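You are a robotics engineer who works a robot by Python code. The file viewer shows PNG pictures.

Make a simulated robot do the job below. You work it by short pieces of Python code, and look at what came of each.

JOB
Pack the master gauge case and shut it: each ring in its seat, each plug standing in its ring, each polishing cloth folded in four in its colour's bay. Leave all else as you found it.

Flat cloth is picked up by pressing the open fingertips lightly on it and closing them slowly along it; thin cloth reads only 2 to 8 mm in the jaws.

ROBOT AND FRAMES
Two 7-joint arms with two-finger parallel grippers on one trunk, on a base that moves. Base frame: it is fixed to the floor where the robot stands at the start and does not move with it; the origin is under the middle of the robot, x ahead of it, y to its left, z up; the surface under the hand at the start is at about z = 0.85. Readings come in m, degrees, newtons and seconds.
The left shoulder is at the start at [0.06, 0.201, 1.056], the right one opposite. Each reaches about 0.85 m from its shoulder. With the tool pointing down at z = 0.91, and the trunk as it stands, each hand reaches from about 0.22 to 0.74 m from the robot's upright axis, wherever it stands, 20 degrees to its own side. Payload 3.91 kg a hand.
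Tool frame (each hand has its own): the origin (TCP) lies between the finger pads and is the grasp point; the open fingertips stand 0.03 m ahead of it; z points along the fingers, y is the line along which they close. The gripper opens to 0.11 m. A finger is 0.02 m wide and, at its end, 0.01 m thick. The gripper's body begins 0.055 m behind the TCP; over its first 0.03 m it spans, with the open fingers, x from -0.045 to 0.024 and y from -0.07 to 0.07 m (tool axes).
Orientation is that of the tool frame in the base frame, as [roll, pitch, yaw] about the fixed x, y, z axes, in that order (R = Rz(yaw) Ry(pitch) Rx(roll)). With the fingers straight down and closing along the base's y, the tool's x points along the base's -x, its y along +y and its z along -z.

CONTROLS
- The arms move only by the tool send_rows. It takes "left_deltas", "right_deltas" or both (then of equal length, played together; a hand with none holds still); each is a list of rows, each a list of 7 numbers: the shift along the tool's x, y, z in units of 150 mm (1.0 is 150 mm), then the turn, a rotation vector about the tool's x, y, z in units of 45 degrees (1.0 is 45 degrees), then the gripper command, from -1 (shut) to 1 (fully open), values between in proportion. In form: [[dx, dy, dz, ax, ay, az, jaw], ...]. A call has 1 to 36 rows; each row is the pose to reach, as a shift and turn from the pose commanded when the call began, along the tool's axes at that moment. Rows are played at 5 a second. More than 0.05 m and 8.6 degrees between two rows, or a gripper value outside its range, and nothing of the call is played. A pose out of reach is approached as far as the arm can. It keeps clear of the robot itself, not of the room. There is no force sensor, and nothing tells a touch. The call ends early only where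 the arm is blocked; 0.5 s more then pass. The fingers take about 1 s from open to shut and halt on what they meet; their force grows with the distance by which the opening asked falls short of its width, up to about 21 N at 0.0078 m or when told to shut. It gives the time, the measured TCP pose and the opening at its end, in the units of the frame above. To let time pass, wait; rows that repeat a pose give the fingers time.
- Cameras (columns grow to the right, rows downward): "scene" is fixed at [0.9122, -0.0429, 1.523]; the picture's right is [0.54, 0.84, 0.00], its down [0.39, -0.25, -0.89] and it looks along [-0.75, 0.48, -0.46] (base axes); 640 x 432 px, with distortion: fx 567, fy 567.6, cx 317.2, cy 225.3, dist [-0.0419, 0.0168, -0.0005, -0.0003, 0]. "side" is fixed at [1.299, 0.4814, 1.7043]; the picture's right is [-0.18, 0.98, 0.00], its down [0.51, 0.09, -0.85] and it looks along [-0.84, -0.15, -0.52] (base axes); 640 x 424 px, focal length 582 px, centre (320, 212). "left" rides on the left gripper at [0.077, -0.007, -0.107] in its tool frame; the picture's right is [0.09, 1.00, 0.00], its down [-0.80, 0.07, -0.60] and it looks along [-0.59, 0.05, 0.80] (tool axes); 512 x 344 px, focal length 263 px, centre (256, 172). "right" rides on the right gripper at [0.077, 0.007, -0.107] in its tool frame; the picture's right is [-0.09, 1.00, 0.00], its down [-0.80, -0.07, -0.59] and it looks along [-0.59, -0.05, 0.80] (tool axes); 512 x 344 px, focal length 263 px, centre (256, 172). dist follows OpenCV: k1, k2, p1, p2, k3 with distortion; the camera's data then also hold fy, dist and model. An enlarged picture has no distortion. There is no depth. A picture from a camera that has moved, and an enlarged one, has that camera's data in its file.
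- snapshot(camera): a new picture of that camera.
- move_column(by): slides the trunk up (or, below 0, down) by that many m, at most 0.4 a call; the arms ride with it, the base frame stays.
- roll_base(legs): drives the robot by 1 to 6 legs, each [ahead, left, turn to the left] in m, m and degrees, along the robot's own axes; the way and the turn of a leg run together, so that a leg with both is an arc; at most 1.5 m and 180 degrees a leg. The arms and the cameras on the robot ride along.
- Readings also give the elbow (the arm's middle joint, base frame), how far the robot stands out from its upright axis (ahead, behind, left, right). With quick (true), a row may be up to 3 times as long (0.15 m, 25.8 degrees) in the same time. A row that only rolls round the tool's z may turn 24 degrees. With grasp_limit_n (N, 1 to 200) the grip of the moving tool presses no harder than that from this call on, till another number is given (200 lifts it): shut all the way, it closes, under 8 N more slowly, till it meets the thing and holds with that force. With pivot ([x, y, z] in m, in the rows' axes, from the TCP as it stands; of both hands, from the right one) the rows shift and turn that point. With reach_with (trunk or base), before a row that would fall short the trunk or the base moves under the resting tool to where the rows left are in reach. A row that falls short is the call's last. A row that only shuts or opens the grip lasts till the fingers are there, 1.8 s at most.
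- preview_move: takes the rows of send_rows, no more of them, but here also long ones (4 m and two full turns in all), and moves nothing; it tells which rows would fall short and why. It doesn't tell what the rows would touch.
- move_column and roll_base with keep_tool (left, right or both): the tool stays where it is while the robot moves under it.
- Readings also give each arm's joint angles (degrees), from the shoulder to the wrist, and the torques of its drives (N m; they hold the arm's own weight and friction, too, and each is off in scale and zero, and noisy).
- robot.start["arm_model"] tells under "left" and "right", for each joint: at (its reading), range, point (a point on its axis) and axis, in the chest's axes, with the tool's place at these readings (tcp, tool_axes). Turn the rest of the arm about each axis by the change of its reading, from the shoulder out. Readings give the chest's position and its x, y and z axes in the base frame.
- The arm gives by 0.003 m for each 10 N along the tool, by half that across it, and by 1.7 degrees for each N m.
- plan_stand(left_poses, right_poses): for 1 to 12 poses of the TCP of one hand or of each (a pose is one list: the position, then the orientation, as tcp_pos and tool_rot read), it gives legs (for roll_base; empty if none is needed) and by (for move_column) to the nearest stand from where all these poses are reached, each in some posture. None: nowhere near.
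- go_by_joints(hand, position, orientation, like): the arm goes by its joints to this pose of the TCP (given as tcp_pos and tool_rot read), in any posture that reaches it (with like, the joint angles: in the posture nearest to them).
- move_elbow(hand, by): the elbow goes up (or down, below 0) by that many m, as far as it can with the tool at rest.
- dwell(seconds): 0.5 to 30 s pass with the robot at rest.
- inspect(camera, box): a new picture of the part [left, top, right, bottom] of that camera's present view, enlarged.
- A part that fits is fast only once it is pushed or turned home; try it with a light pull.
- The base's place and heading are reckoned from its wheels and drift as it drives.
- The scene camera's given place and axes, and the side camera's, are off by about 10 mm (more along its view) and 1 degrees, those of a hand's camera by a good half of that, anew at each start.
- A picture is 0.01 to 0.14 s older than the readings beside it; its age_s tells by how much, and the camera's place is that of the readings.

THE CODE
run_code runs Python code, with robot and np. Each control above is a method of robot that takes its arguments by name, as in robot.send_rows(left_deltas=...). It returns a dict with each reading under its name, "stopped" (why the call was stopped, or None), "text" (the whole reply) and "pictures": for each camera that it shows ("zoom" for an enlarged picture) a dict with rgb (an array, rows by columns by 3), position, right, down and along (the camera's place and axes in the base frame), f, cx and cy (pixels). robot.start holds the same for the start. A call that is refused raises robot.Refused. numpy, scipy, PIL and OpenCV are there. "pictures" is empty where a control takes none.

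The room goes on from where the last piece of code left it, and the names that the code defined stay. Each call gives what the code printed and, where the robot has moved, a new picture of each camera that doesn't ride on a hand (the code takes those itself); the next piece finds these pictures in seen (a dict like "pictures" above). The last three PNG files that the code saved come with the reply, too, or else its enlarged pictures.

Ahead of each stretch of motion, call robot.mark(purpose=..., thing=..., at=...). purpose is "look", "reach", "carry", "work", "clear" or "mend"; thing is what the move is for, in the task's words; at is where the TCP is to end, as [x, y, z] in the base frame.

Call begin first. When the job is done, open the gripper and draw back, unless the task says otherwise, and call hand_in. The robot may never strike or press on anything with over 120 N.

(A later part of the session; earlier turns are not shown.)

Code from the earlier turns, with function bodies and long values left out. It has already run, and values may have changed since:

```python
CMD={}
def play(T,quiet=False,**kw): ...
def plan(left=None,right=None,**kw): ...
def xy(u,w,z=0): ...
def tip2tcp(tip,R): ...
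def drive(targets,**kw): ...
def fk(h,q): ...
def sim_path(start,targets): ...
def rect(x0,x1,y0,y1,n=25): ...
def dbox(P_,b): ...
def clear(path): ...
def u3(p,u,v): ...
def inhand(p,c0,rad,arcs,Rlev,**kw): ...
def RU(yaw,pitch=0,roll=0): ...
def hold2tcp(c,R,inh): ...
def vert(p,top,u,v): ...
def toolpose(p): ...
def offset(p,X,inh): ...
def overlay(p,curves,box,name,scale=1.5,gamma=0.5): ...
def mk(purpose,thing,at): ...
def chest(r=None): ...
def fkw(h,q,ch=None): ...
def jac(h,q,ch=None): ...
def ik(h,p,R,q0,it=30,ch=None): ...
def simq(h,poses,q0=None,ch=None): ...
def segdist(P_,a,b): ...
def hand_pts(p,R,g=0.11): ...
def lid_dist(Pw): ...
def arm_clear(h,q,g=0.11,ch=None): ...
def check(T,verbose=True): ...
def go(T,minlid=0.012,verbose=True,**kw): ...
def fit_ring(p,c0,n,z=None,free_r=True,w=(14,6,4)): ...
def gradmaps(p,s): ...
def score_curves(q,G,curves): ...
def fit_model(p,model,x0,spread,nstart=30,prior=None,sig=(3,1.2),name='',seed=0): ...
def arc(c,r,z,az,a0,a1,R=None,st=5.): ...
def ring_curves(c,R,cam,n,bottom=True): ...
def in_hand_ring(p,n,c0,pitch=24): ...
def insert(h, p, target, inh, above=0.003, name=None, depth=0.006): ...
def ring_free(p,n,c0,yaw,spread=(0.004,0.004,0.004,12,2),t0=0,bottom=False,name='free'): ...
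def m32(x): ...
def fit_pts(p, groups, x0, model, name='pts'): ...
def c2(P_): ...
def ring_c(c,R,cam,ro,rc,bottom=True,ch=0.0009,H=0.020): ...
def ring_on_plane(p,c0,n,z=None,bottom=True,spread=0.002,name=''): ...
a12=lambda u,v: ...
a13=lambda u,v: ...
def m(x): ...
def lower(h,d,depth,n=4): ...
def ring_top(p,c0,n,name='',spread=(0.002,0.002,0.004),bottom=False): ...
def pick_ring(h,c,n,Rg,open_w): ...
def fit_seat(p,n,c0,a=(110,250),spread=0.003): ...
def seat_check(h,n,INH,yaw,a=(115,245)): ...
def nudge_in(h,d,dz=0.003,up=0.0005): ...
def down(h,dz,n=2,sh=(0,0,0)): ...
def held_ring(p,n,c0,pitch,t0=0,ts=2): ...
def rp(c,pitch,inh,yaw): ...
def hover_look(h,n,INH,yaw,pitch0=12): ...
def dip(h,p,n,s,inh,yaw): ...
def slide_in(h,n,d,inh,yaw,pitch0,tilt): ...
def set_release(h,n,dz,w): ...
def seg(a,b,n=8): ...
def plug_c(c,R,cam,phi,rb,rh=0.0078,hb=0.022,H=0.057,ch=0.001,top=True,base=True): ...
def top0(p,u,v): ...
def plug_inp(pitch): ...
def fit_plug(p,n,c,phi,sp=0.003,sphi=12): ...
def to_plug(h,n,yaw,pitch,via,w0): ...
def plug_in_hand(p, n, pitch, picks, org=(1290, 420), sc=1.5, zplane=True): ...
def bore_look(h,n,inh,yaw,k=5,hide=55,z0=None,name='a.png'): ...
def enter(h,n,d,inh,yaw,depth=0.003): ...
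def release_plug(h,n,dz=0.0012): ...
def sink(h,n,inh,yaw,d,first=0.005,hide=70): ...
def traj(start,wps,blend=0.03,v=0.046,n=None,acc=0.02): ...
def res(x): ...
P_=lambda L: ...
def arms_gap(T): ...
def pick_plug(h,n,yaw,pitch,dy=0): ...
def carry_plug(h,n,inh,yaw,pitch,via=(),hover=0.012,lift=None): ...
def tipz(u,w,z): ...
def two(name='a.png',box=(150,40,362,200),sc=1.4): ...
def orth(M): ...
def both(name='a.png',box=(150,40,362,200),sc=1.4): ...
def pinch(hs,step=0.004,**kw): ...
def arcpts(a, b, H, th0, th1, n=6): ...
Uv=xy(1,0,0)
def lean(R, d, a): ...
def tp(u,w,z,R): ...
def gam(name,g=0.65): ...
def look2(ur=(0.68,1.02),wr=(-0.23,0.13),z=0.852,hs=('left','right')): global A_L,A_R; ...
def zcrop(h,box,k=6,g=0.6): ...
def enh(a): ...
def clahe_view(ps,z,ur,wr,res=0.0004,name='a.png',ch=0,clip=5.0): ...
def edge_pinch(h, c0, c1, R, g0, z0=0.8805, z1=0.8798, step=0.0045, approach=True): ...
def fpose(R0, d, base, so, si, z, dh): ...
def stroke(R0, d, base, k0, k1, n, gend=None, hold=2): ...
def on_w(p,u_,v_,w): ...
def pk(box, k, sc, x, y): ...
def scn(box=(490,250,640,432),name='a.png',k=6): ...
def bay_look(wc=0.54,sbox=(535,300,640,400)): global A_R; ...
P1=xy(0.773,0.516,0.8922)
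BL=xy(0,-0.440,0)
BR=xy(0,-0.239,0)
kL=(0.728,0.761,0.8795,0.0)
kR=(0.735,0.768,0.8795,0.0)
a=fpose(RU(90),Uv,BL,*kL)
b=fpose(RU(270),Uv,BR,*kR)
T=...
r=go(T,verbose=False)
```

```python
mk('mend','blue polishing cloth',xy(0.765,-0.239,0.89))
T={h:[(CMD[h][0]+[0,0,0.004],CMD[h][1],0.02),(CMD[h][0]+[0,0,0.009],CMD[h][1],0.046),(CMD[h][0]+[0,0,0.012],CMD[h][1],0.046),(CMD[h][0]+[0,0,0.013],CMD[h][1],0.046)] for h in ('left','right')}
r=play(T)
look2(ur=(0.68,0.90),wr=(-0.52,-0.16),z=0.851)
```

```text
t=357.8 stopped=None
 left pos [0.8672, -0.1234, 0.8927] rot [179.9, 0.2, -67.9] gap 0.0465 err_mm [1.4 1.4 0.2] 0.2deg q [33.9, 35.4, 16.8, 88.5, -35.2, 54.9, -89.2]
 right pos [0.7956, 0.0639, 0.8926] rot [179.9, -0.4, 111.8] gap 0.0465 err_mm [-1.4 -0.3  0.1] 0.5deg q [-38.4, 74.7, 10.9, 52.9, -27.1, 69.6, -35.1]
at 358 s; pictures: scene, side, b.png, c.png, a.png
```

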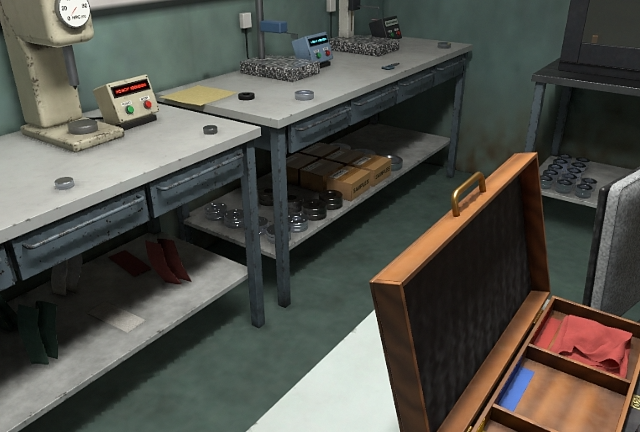

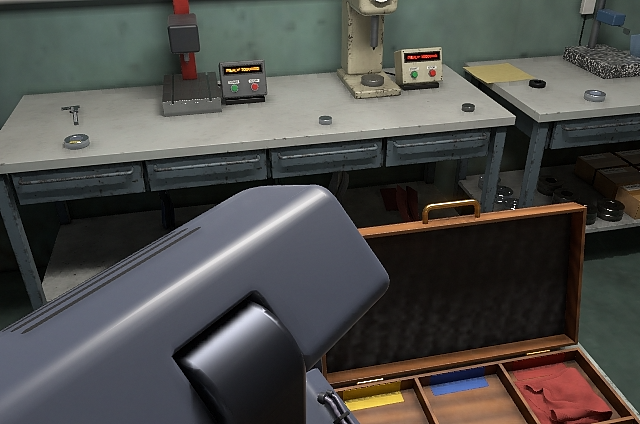

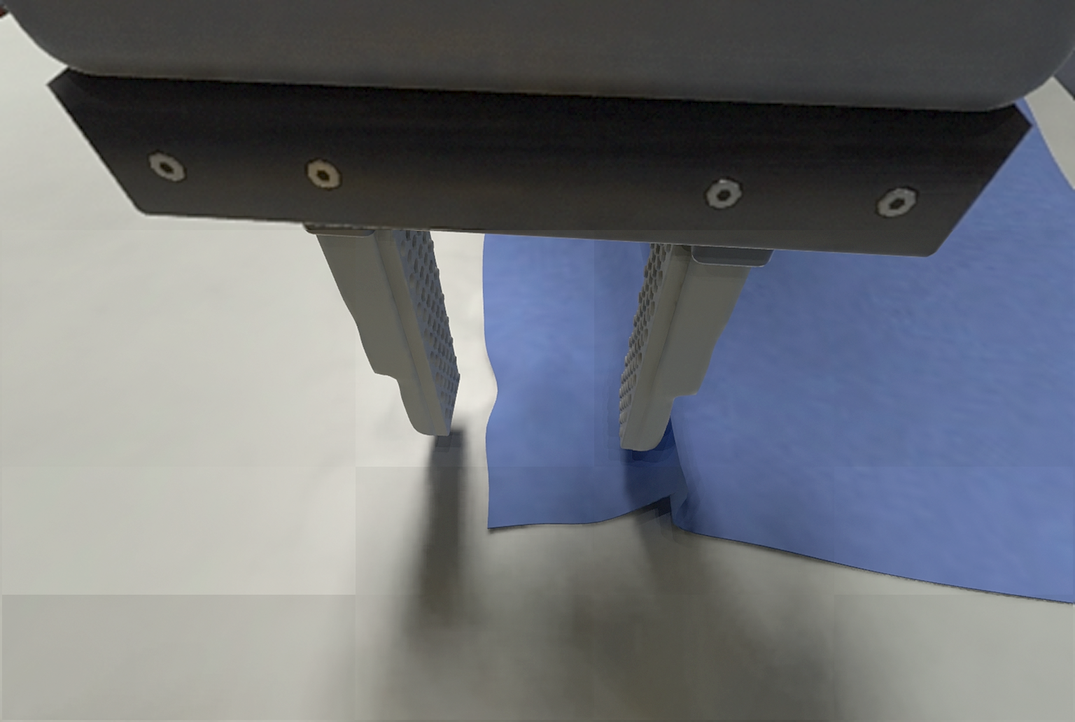

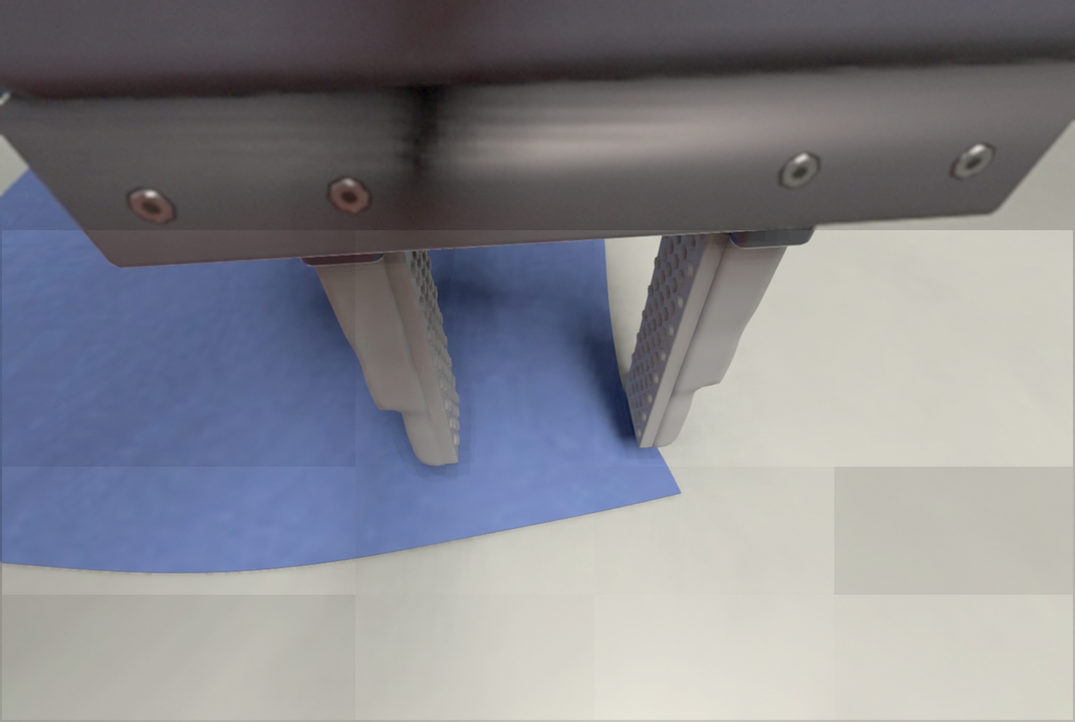

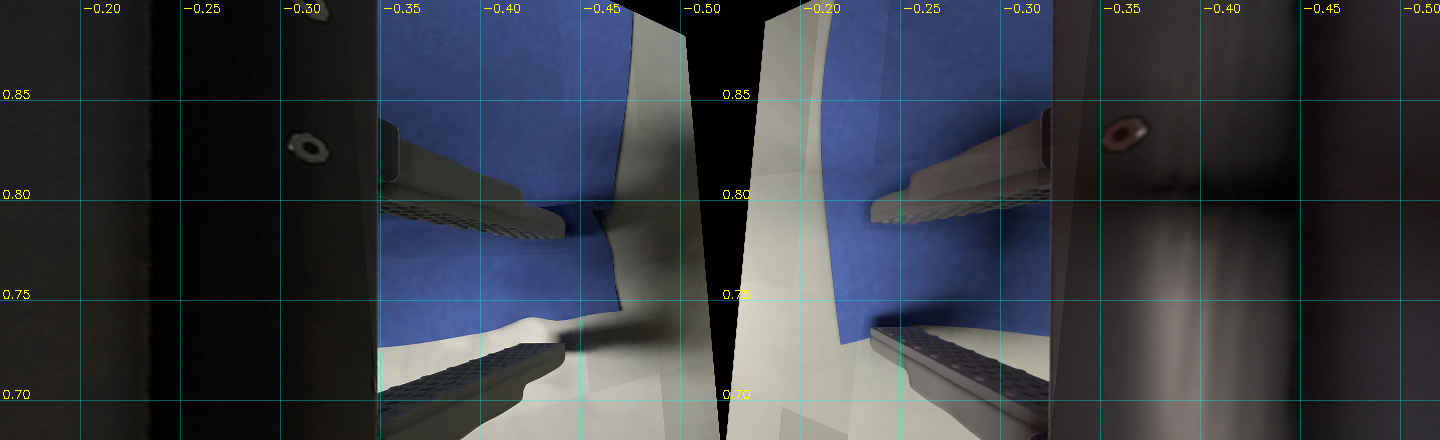

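```python
BL=xy(0,-0.441,0); BR=xy(0,-0.244,0)
L_=[fpose(RU(90),Uv,BL,0.748,0.760,0.893,0.0005)]*3+[fpose(RU(90),Uv,BL,0.748,0.760,z,0.0005) for z in (0.887,0.8825,0.8805,0.8805)]
L_+=stroke(RU(90),Uv,BL,(0.748,0.760,0.8805,0.0005),(0.731,0.777,0.8805,0.0005),6,hold=2)+[fpose(RU(90),Uv,BL,0.731,0.777,0.879,0.0)]
R_=[fpose(RU(270),Uv,BR,0.741,0.787,z,0.0) for z in np.linspace(0.892,0.879,len(L_))]
r=play({'left':L_,'right':R_})
for h in ('left','right'): print(h,r[h+'_joint torques'])
both()
```

```text
t=361.6 stopped=None
 left pos [0.8642, -0.1268, 0.8812] rot [180.0, -0.1, -67.9] gap 0.0457 err_mm [-0.1 -0.4  2.2] 0.1deg q [33.8, 37.1, 16.2, 87.8, -36.0, 54.0, -89.0]
 right pos [0.7995, 0.0598, 0.8826] rot [-180.0, -0.4, 111.8] gap 0.0464 err_mm [-0.3 -0.2  3.6] 0.4deg q [-38.8, 76.5, 10.7, 51.8, -27.3, 68.9, -34.8]
left [-3.64, -8.38, 2.96, -2.08, -0.03, -0.09, 0.02]
right [-5.06, -14.94, 2.26, -4.35, 0.03, -0.32, -0.03]
at 362 s; pictures: scene, side, a.png
```

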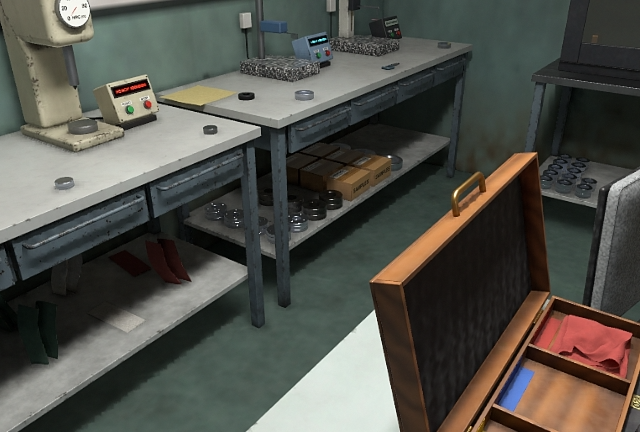

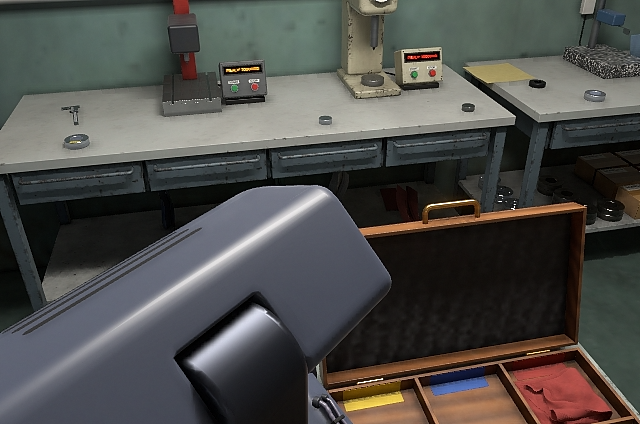

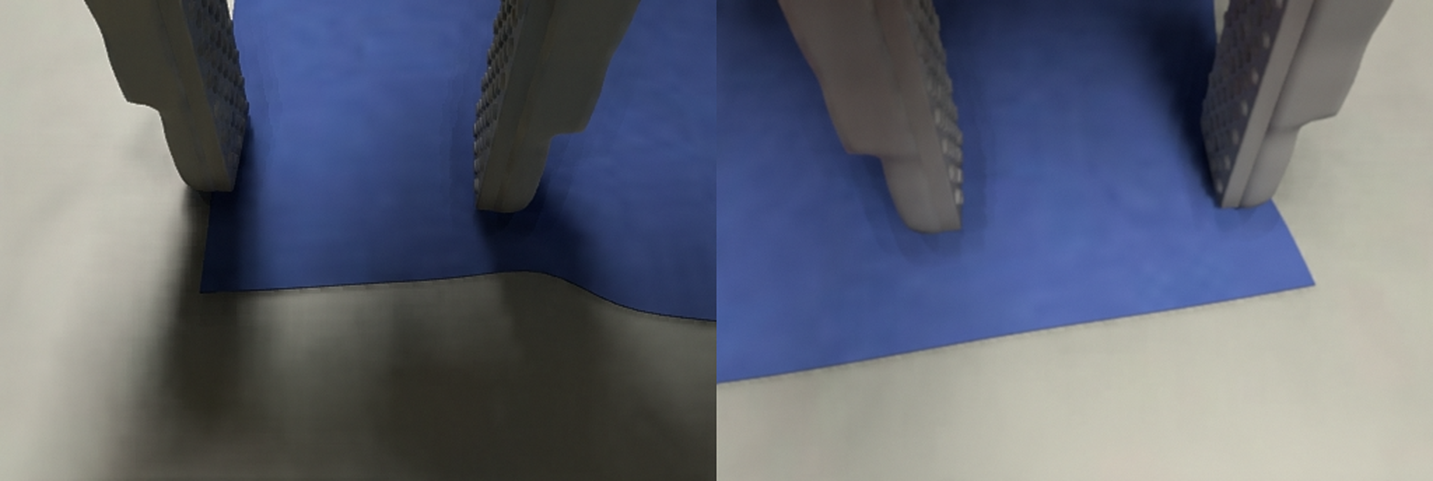

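```python
mk('reach','blue polishing cloth',xy(0.764,-0.244,0.88))
T={}
for h,dz in (('left',0.0),('right',-0.0012)):
    p,R,g=CMD[h]; T[h]=[(p+[0,0,dz],R,g*(1-i/11)) for i in range(0,12)]+[(p+[0,0,dz],R,0.0)]
r=play(T)
for h in ('left','right'): print(h,r[h+'_joint torques'])
both()
```

```text
t=366.7 stopped=None
 left pos [0.8653, -0.1253, 0.8814] rot [179.8, -0.1, -68.1] gap 0.0018 err_mm [1.  1.1 2.4] 0.2deg q [33.7, 36.9, 16.1, 88.2, -36.1, 53.7, -88.9]
 right pos [0.8, 0.0583, 0.8821] rot [-179.6, 0.1, 111.7] gap 0.0022 err_mm [ 0.2 -1.7  4.3] 0.5deg q [-38.8, 76.3, 10.7, 52.3, -27.3, 68.1, -34.6]
left [-3.76, -8.4, 2.63, -2.37, 0.01, -0.03, -0.01]
right [-4.9, -14.17, 2.23, -3.31, 0.09, -0.27, -0.02]
at 367 s; pictures: scene, side, a.png
```

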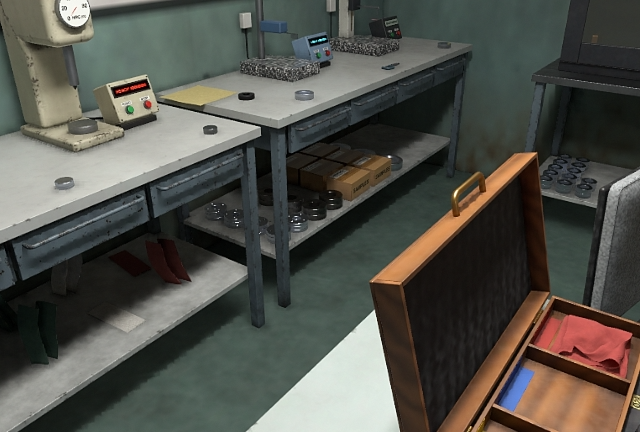

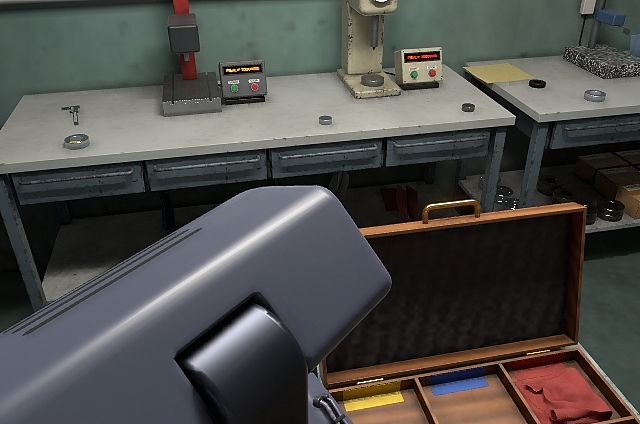

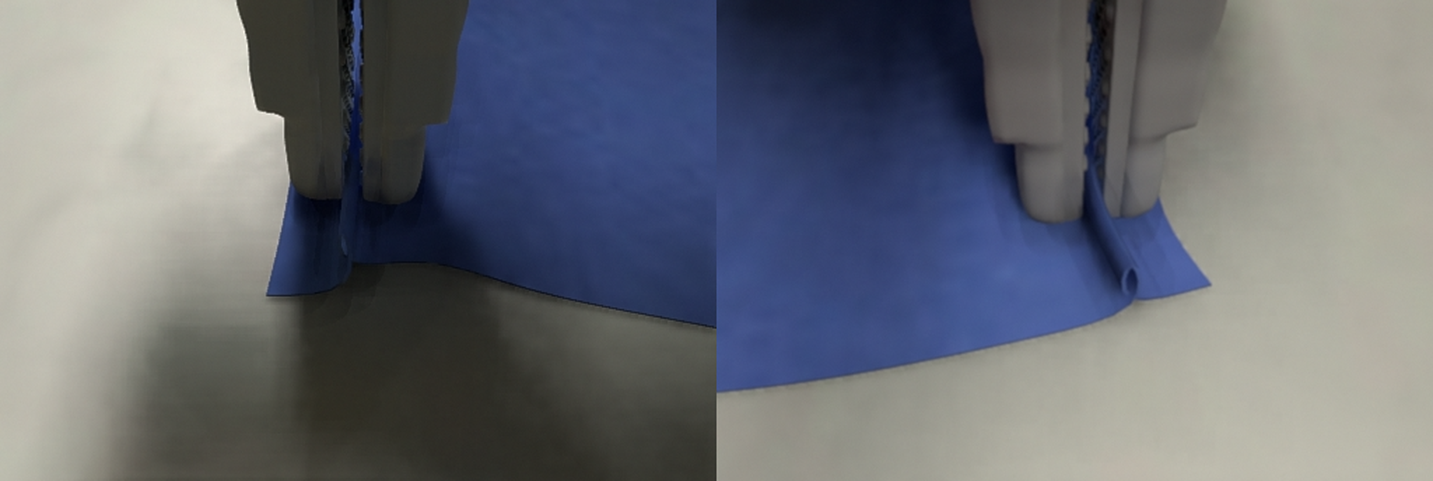

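```python
mk('work','blue polishing cloth',xy(0.875,0.037,0.965))
def pair(u,wc,z,sp,dw=0.0995,du=0.0):
    return (xy(u-du,wc-dw,z),RU(90),0.0,sp),(xy(u+du,wc+dw,z),RU(270),0.0,sp)
WP=[pair(0.785,-0.335,0.93,0.5,du=0.004),pair(0.79,-0.25,1.06,0.6),pair(0.735,-0.12,1.108,0.6),pair(0.722,-0.062,1.10,0.5),pair(0.82,-0.062,1.04,0.4),pair(0.872,-0.062,0.968,0.35)]
T=plan(left=[w[0] for w in WP],right=[w[1] for w in WP],blend=0.025)
dd=[np.linalg.norm(a[0]-b[0]) for a,b in zip(T['left'],T['right'])]; print(np.round([min(dd),max(dd)],4),arms_gap(T))
r=go(T)
look2(ur=(0.68,0.96),wr=(-0.23,0.12),z=0.851)
```

```text
[0.1976 0.199 ] 0.08763217221848202
left end q [  2.  24.  27. 117. -35.  57. -41.] margins [ 95.  82. 118.  35. 129.  28.  82.] lid 0.243 elbow [ 1.04 -0.36  1.35] maxstep 5
right end q [-18.  27.  11. 113. -28.  54. -44.] margins [ 89.  43. 134.  39. 136.  28. 113.] lid 0.079 elbow [1.05 0.22 1.36] maxstep 5
29 rows: every row is in reach
t=373.7 stopped=None
 left pos [0.8687, 0.176, 0.9682] rot [180.0, -0.1, -68.1] gap 0.0018 err_mm [-0.3 -0.9  0.2] 0.1deg q [1.7, 23.4, 26.5, 116.4, -35.1, 56.5, -41.7]
 right pos [0.7939, 0.3601, 0.9685] rot [179.9, -0.1, 111.9] gap 0.0022 err_mm [-0.6 -1.3  0.5] 0.2deg q [-18.3, 26.6, 10.1, 112.8, -27.8, 54.2, -44.3]
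at 376 s; pictures: scene, side, b.png, c.png, a.png
```

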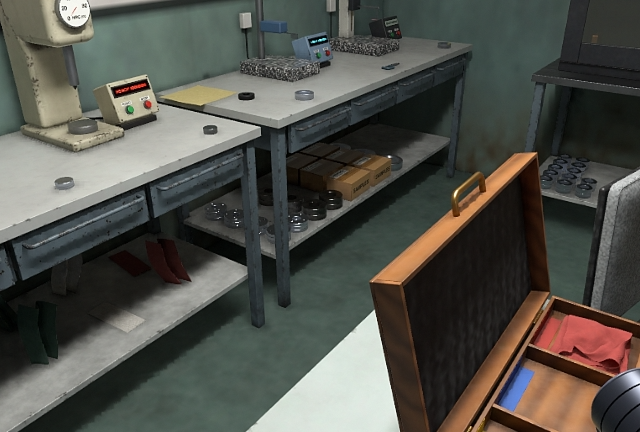

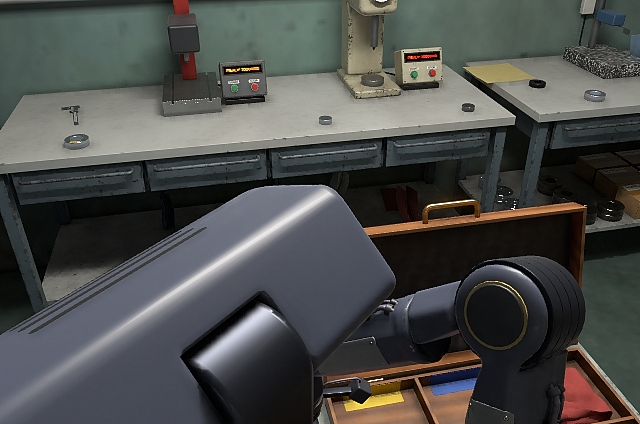

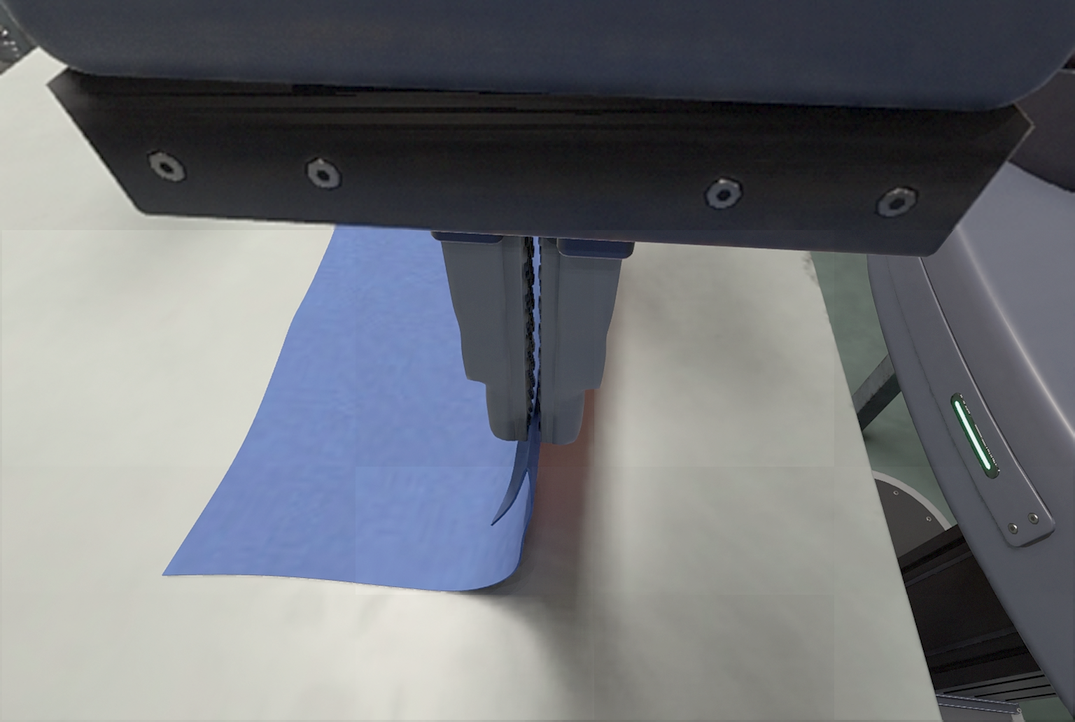

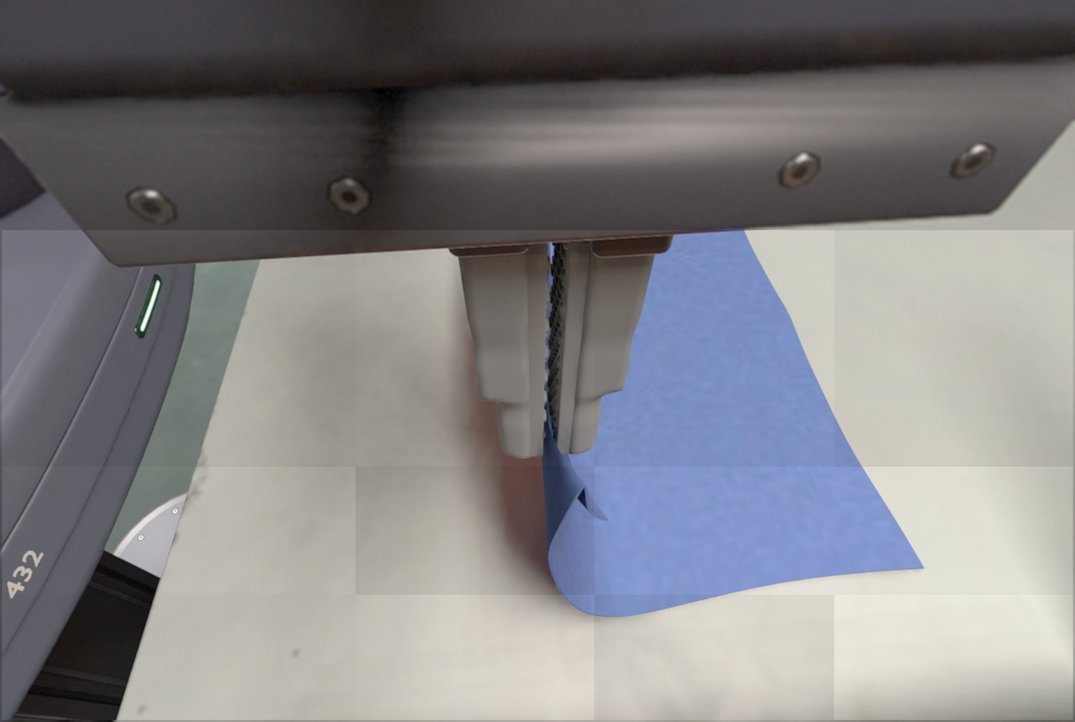

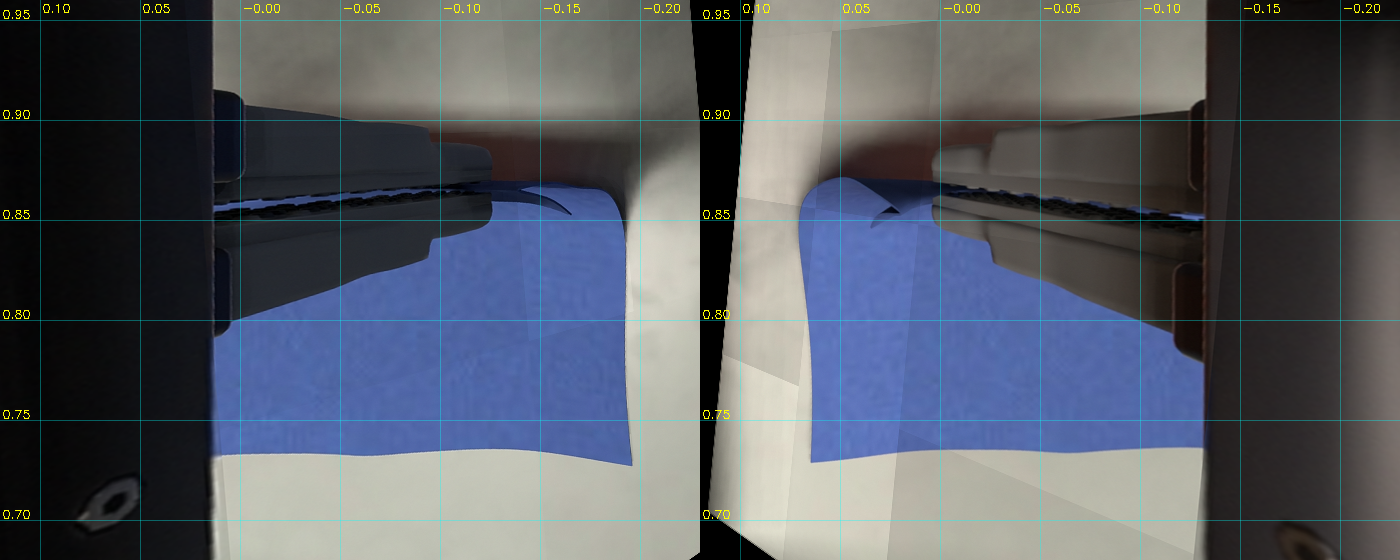

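```python
mk('work','blue polishing cloth',xy(0.765,0.0415,0.881))
WP=[pair(0.83,-0.059,0.94,0.3),pair(0.786,-0.0575,0.892,0.25,du=0.002),pair(0.786,-0.0575,0.8812,0.12,du=0.002)]
T=plan(left=[w[0] for w in WP],right=[w[1] for w in WP],blend=0.008)
r=go(T,verbose=False)
for h in ('left','right'): print(h,r[h+'_joint torques'])
look2(ur=(0.68,0.96),wr=(-0.23,0.12),z=0.851)
```

```text
t=378.4 stopped=None
 left pos [0.7865, 0.1469, 0.8831] rot [179.8, 0.2, -68.1] gap 0.0018 err_mm [ 0.8 -1.2  1.9] 0.3deg q [1.8, 43.1, 19.3, 102.2, -44.0, 50.5, -42.8]
 right pos [0.7155, 0.3323, 0.8817] rot [-180.0, 0.0, 111.9] gap 0.0022 err_mm [ 0.6 -1.8  0.5] 0.1deg q [-13.1, 44.9, 5.9, 99.5, -32.7, 47.1, -48.8]
left [-3.8, -6.63, 2.13, -1.96, -0.24, -0.04, 0.05]
right [-4.6, -11.05, 1.77, -2.8, -0.21, 0.07, 0.02]
at 378 s; pictures: scene, side, b.png, c.png, a.png
```

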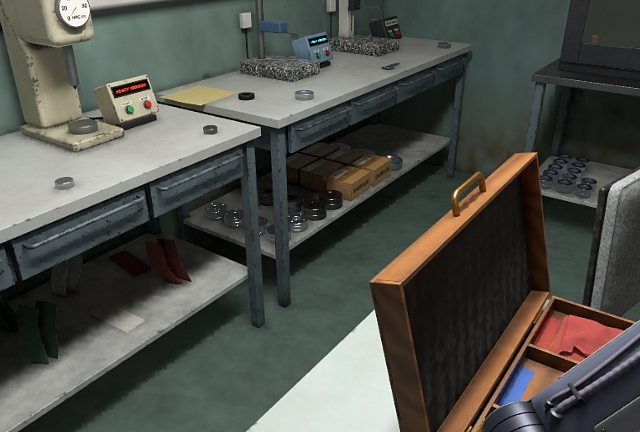

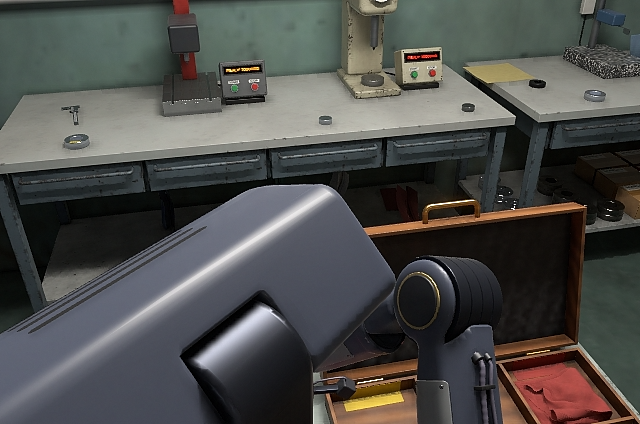

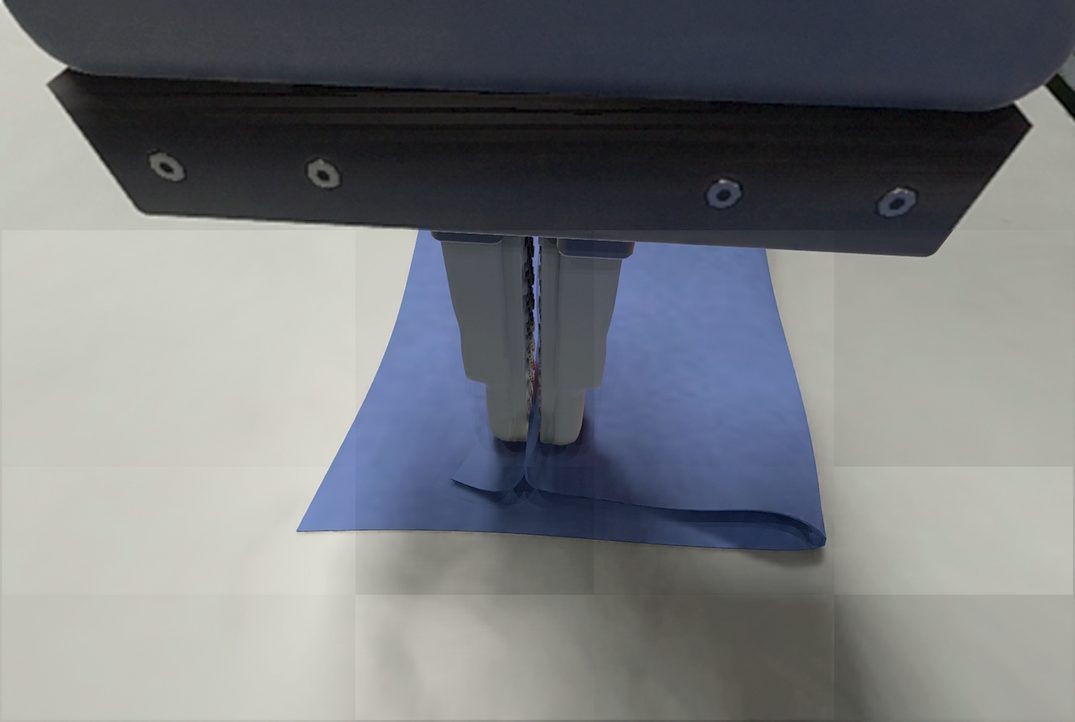

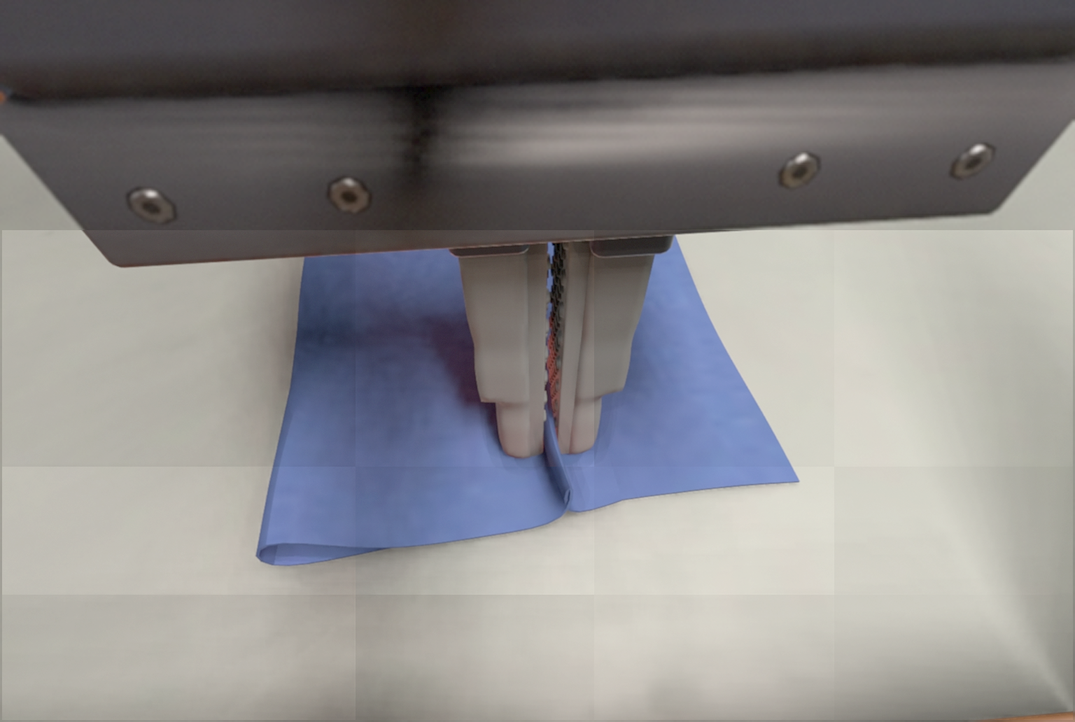

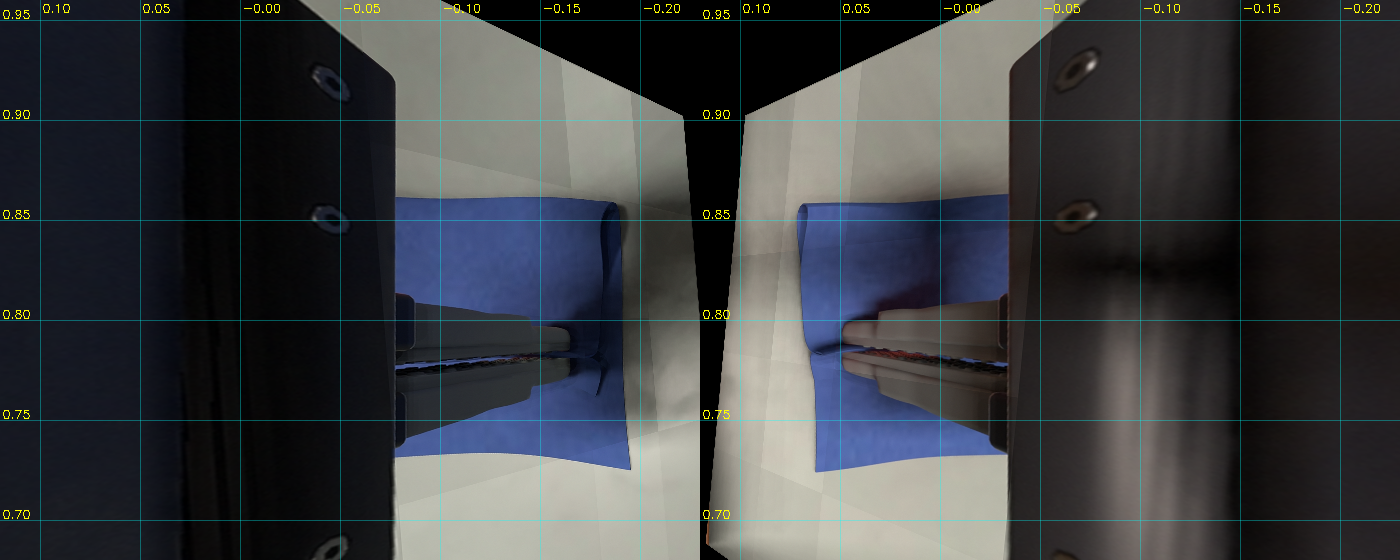

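```python
BL=xy(0,-0.157,0); BR=xy(0,0.042,0)
L_=stroke(RU(90),Uv,BL,(0.783,0.785,0.8815,0.0),(0.750,0.785,0.8815,-0.0002),7,hold=2)
R_=stroke(RU(270),Uv,BR,(0.787,0.789,0.8812,0.0),(0.750,0.789,0.8812,-0.0002),7,hold=2)
r=play({'left':L_,'right':R_})
for h in ('left','right'): print(h,r[h+'_joint torques'])
look2(ur=(0.68,0.90),wr=(-0.23,0.12),z=0.851)
```

```text
t=381.6 stopped=None
 left pos [0.7704, 0.1418, 0.8826] rot [179.9, -0.1, -67.7] gap 0.0345 err_mm [-0.2 -0.2  1.1] 0.4deg q [2.6, 44.8, 20.3, 98.6, -44.3, 52.6, -43.7]
 right pos [0.6971, 0.3272, 0.8831] rot [179.9, 0.2, 111.7] gap 0.0388 err_mm [-0.8 -0.   1.9] 0.5deg q [-12.2, 46.4, 6.4, 95.6, -32.1, 49.0, -50.8]
left [-4.68, -8.73, 3.62, -2.91, -0.15, -0.06, -0.03]
right [-4.95, -11.93, 2.6, -3.09, -0.11, -0.33, 0.01]
at 382 s; pictures: scene, side, b.png, c.png, a.png
```

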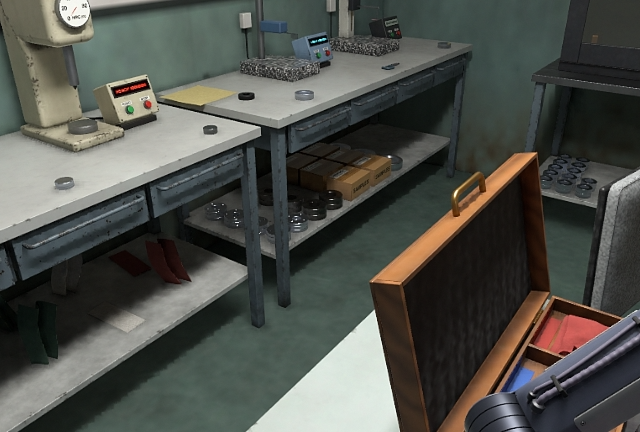

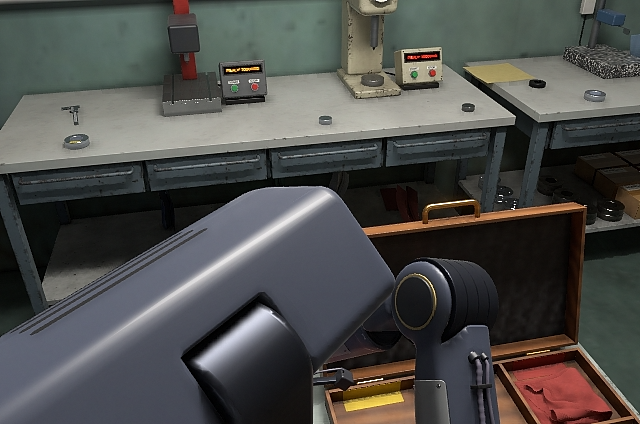

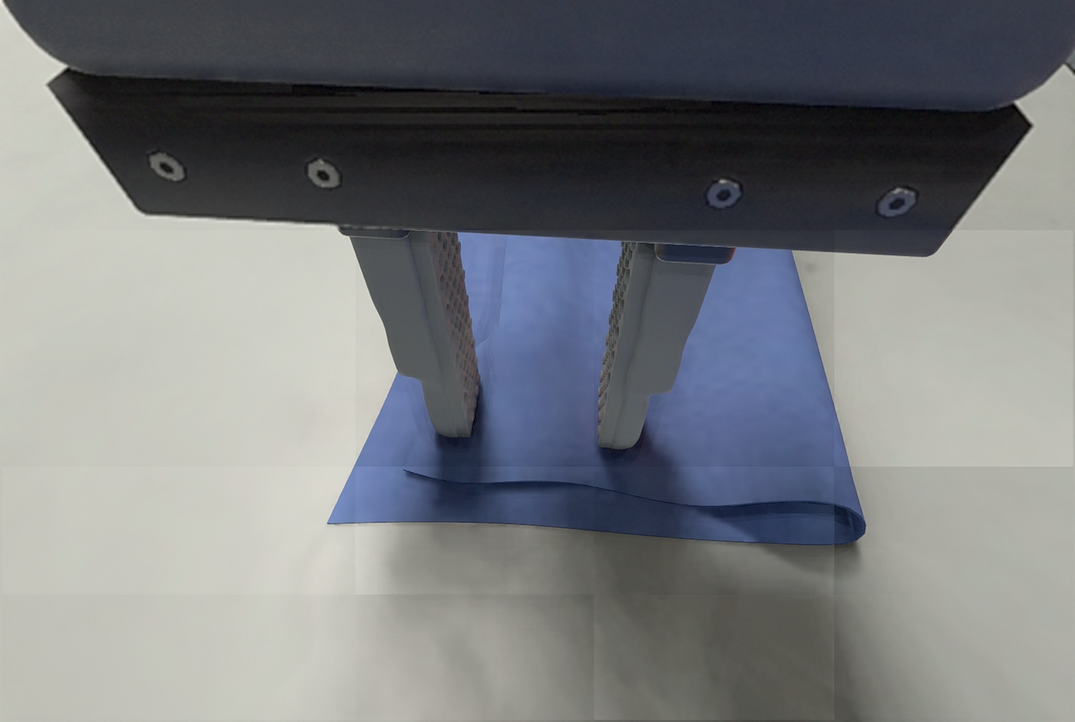

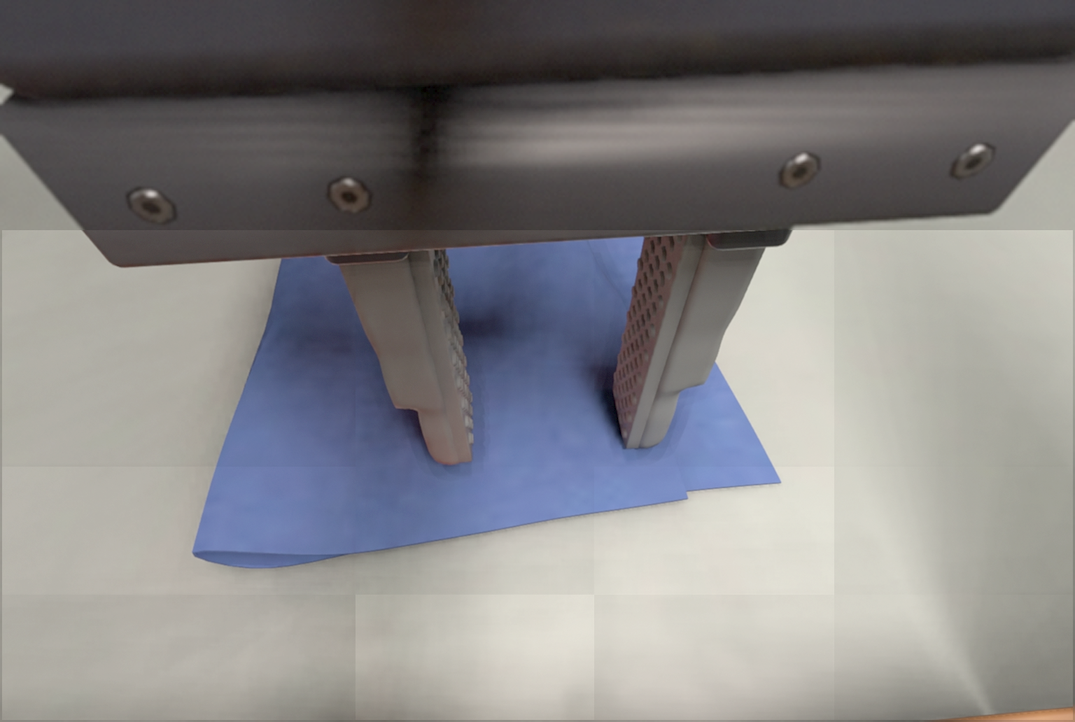

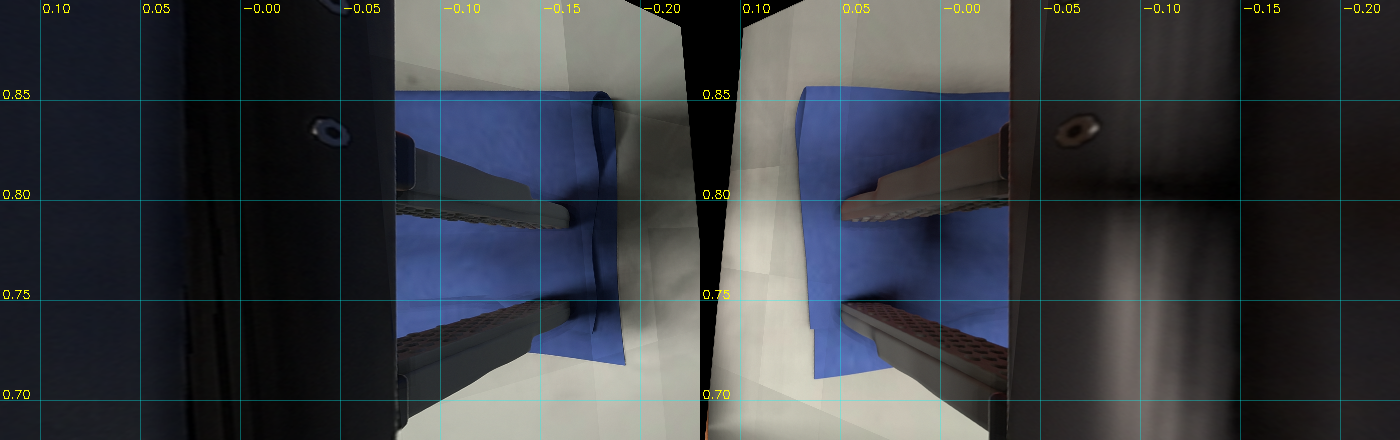

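```python
T={}
for h,D in (('left',0.018),('right',0.024)):
    p,R,g=CMD[h]; R=RU(90) if h=='left' else RU(270); q=p.copy(); q[2]=0.8826
    T[h]=[(q,R,g)]+[(q-Uv*D*f,R,g) for f in (0.15,0.35,0.6,0.85,1.0)]
r=go(T,verbose=False)
for h in ('left','right'): print(h,r[h+'_joint torques'])
look2(ur=(0.68,0.90),wr=(-0.23,0.12),z=0.851)
```

```text
t=383.3 stopped=None
 left pos [0.7545, 0.1352, 0.8824] rot [179.9, 0.0, -67.7] gap 0.0346 err_mm [ 0.6 -0.1 -0.2] 0.3deg q [2.7, 46.6, 20.4, 94.6, -43.8, 54.4, -45.6]
 right pos [0.6756, 0.319, 0.8826] rot [179.9, 0.2, 111.7] gap 0.0394 err_mm [-0.   0.7  0. ] 0.4deg q [-11.3, 48.8, 6.8, 89.9, -31.5, 51.8, -53.2]
left [-4.96, -10.02, 4.1, -2.72, -0.14, -0.09, 0.02]
right [-6.01, -12.5, 3.31, -3.95, 0.04, -0.11, 0.02]
at 383 s; pictures: scene, side, b.png, c.png, a.png
```

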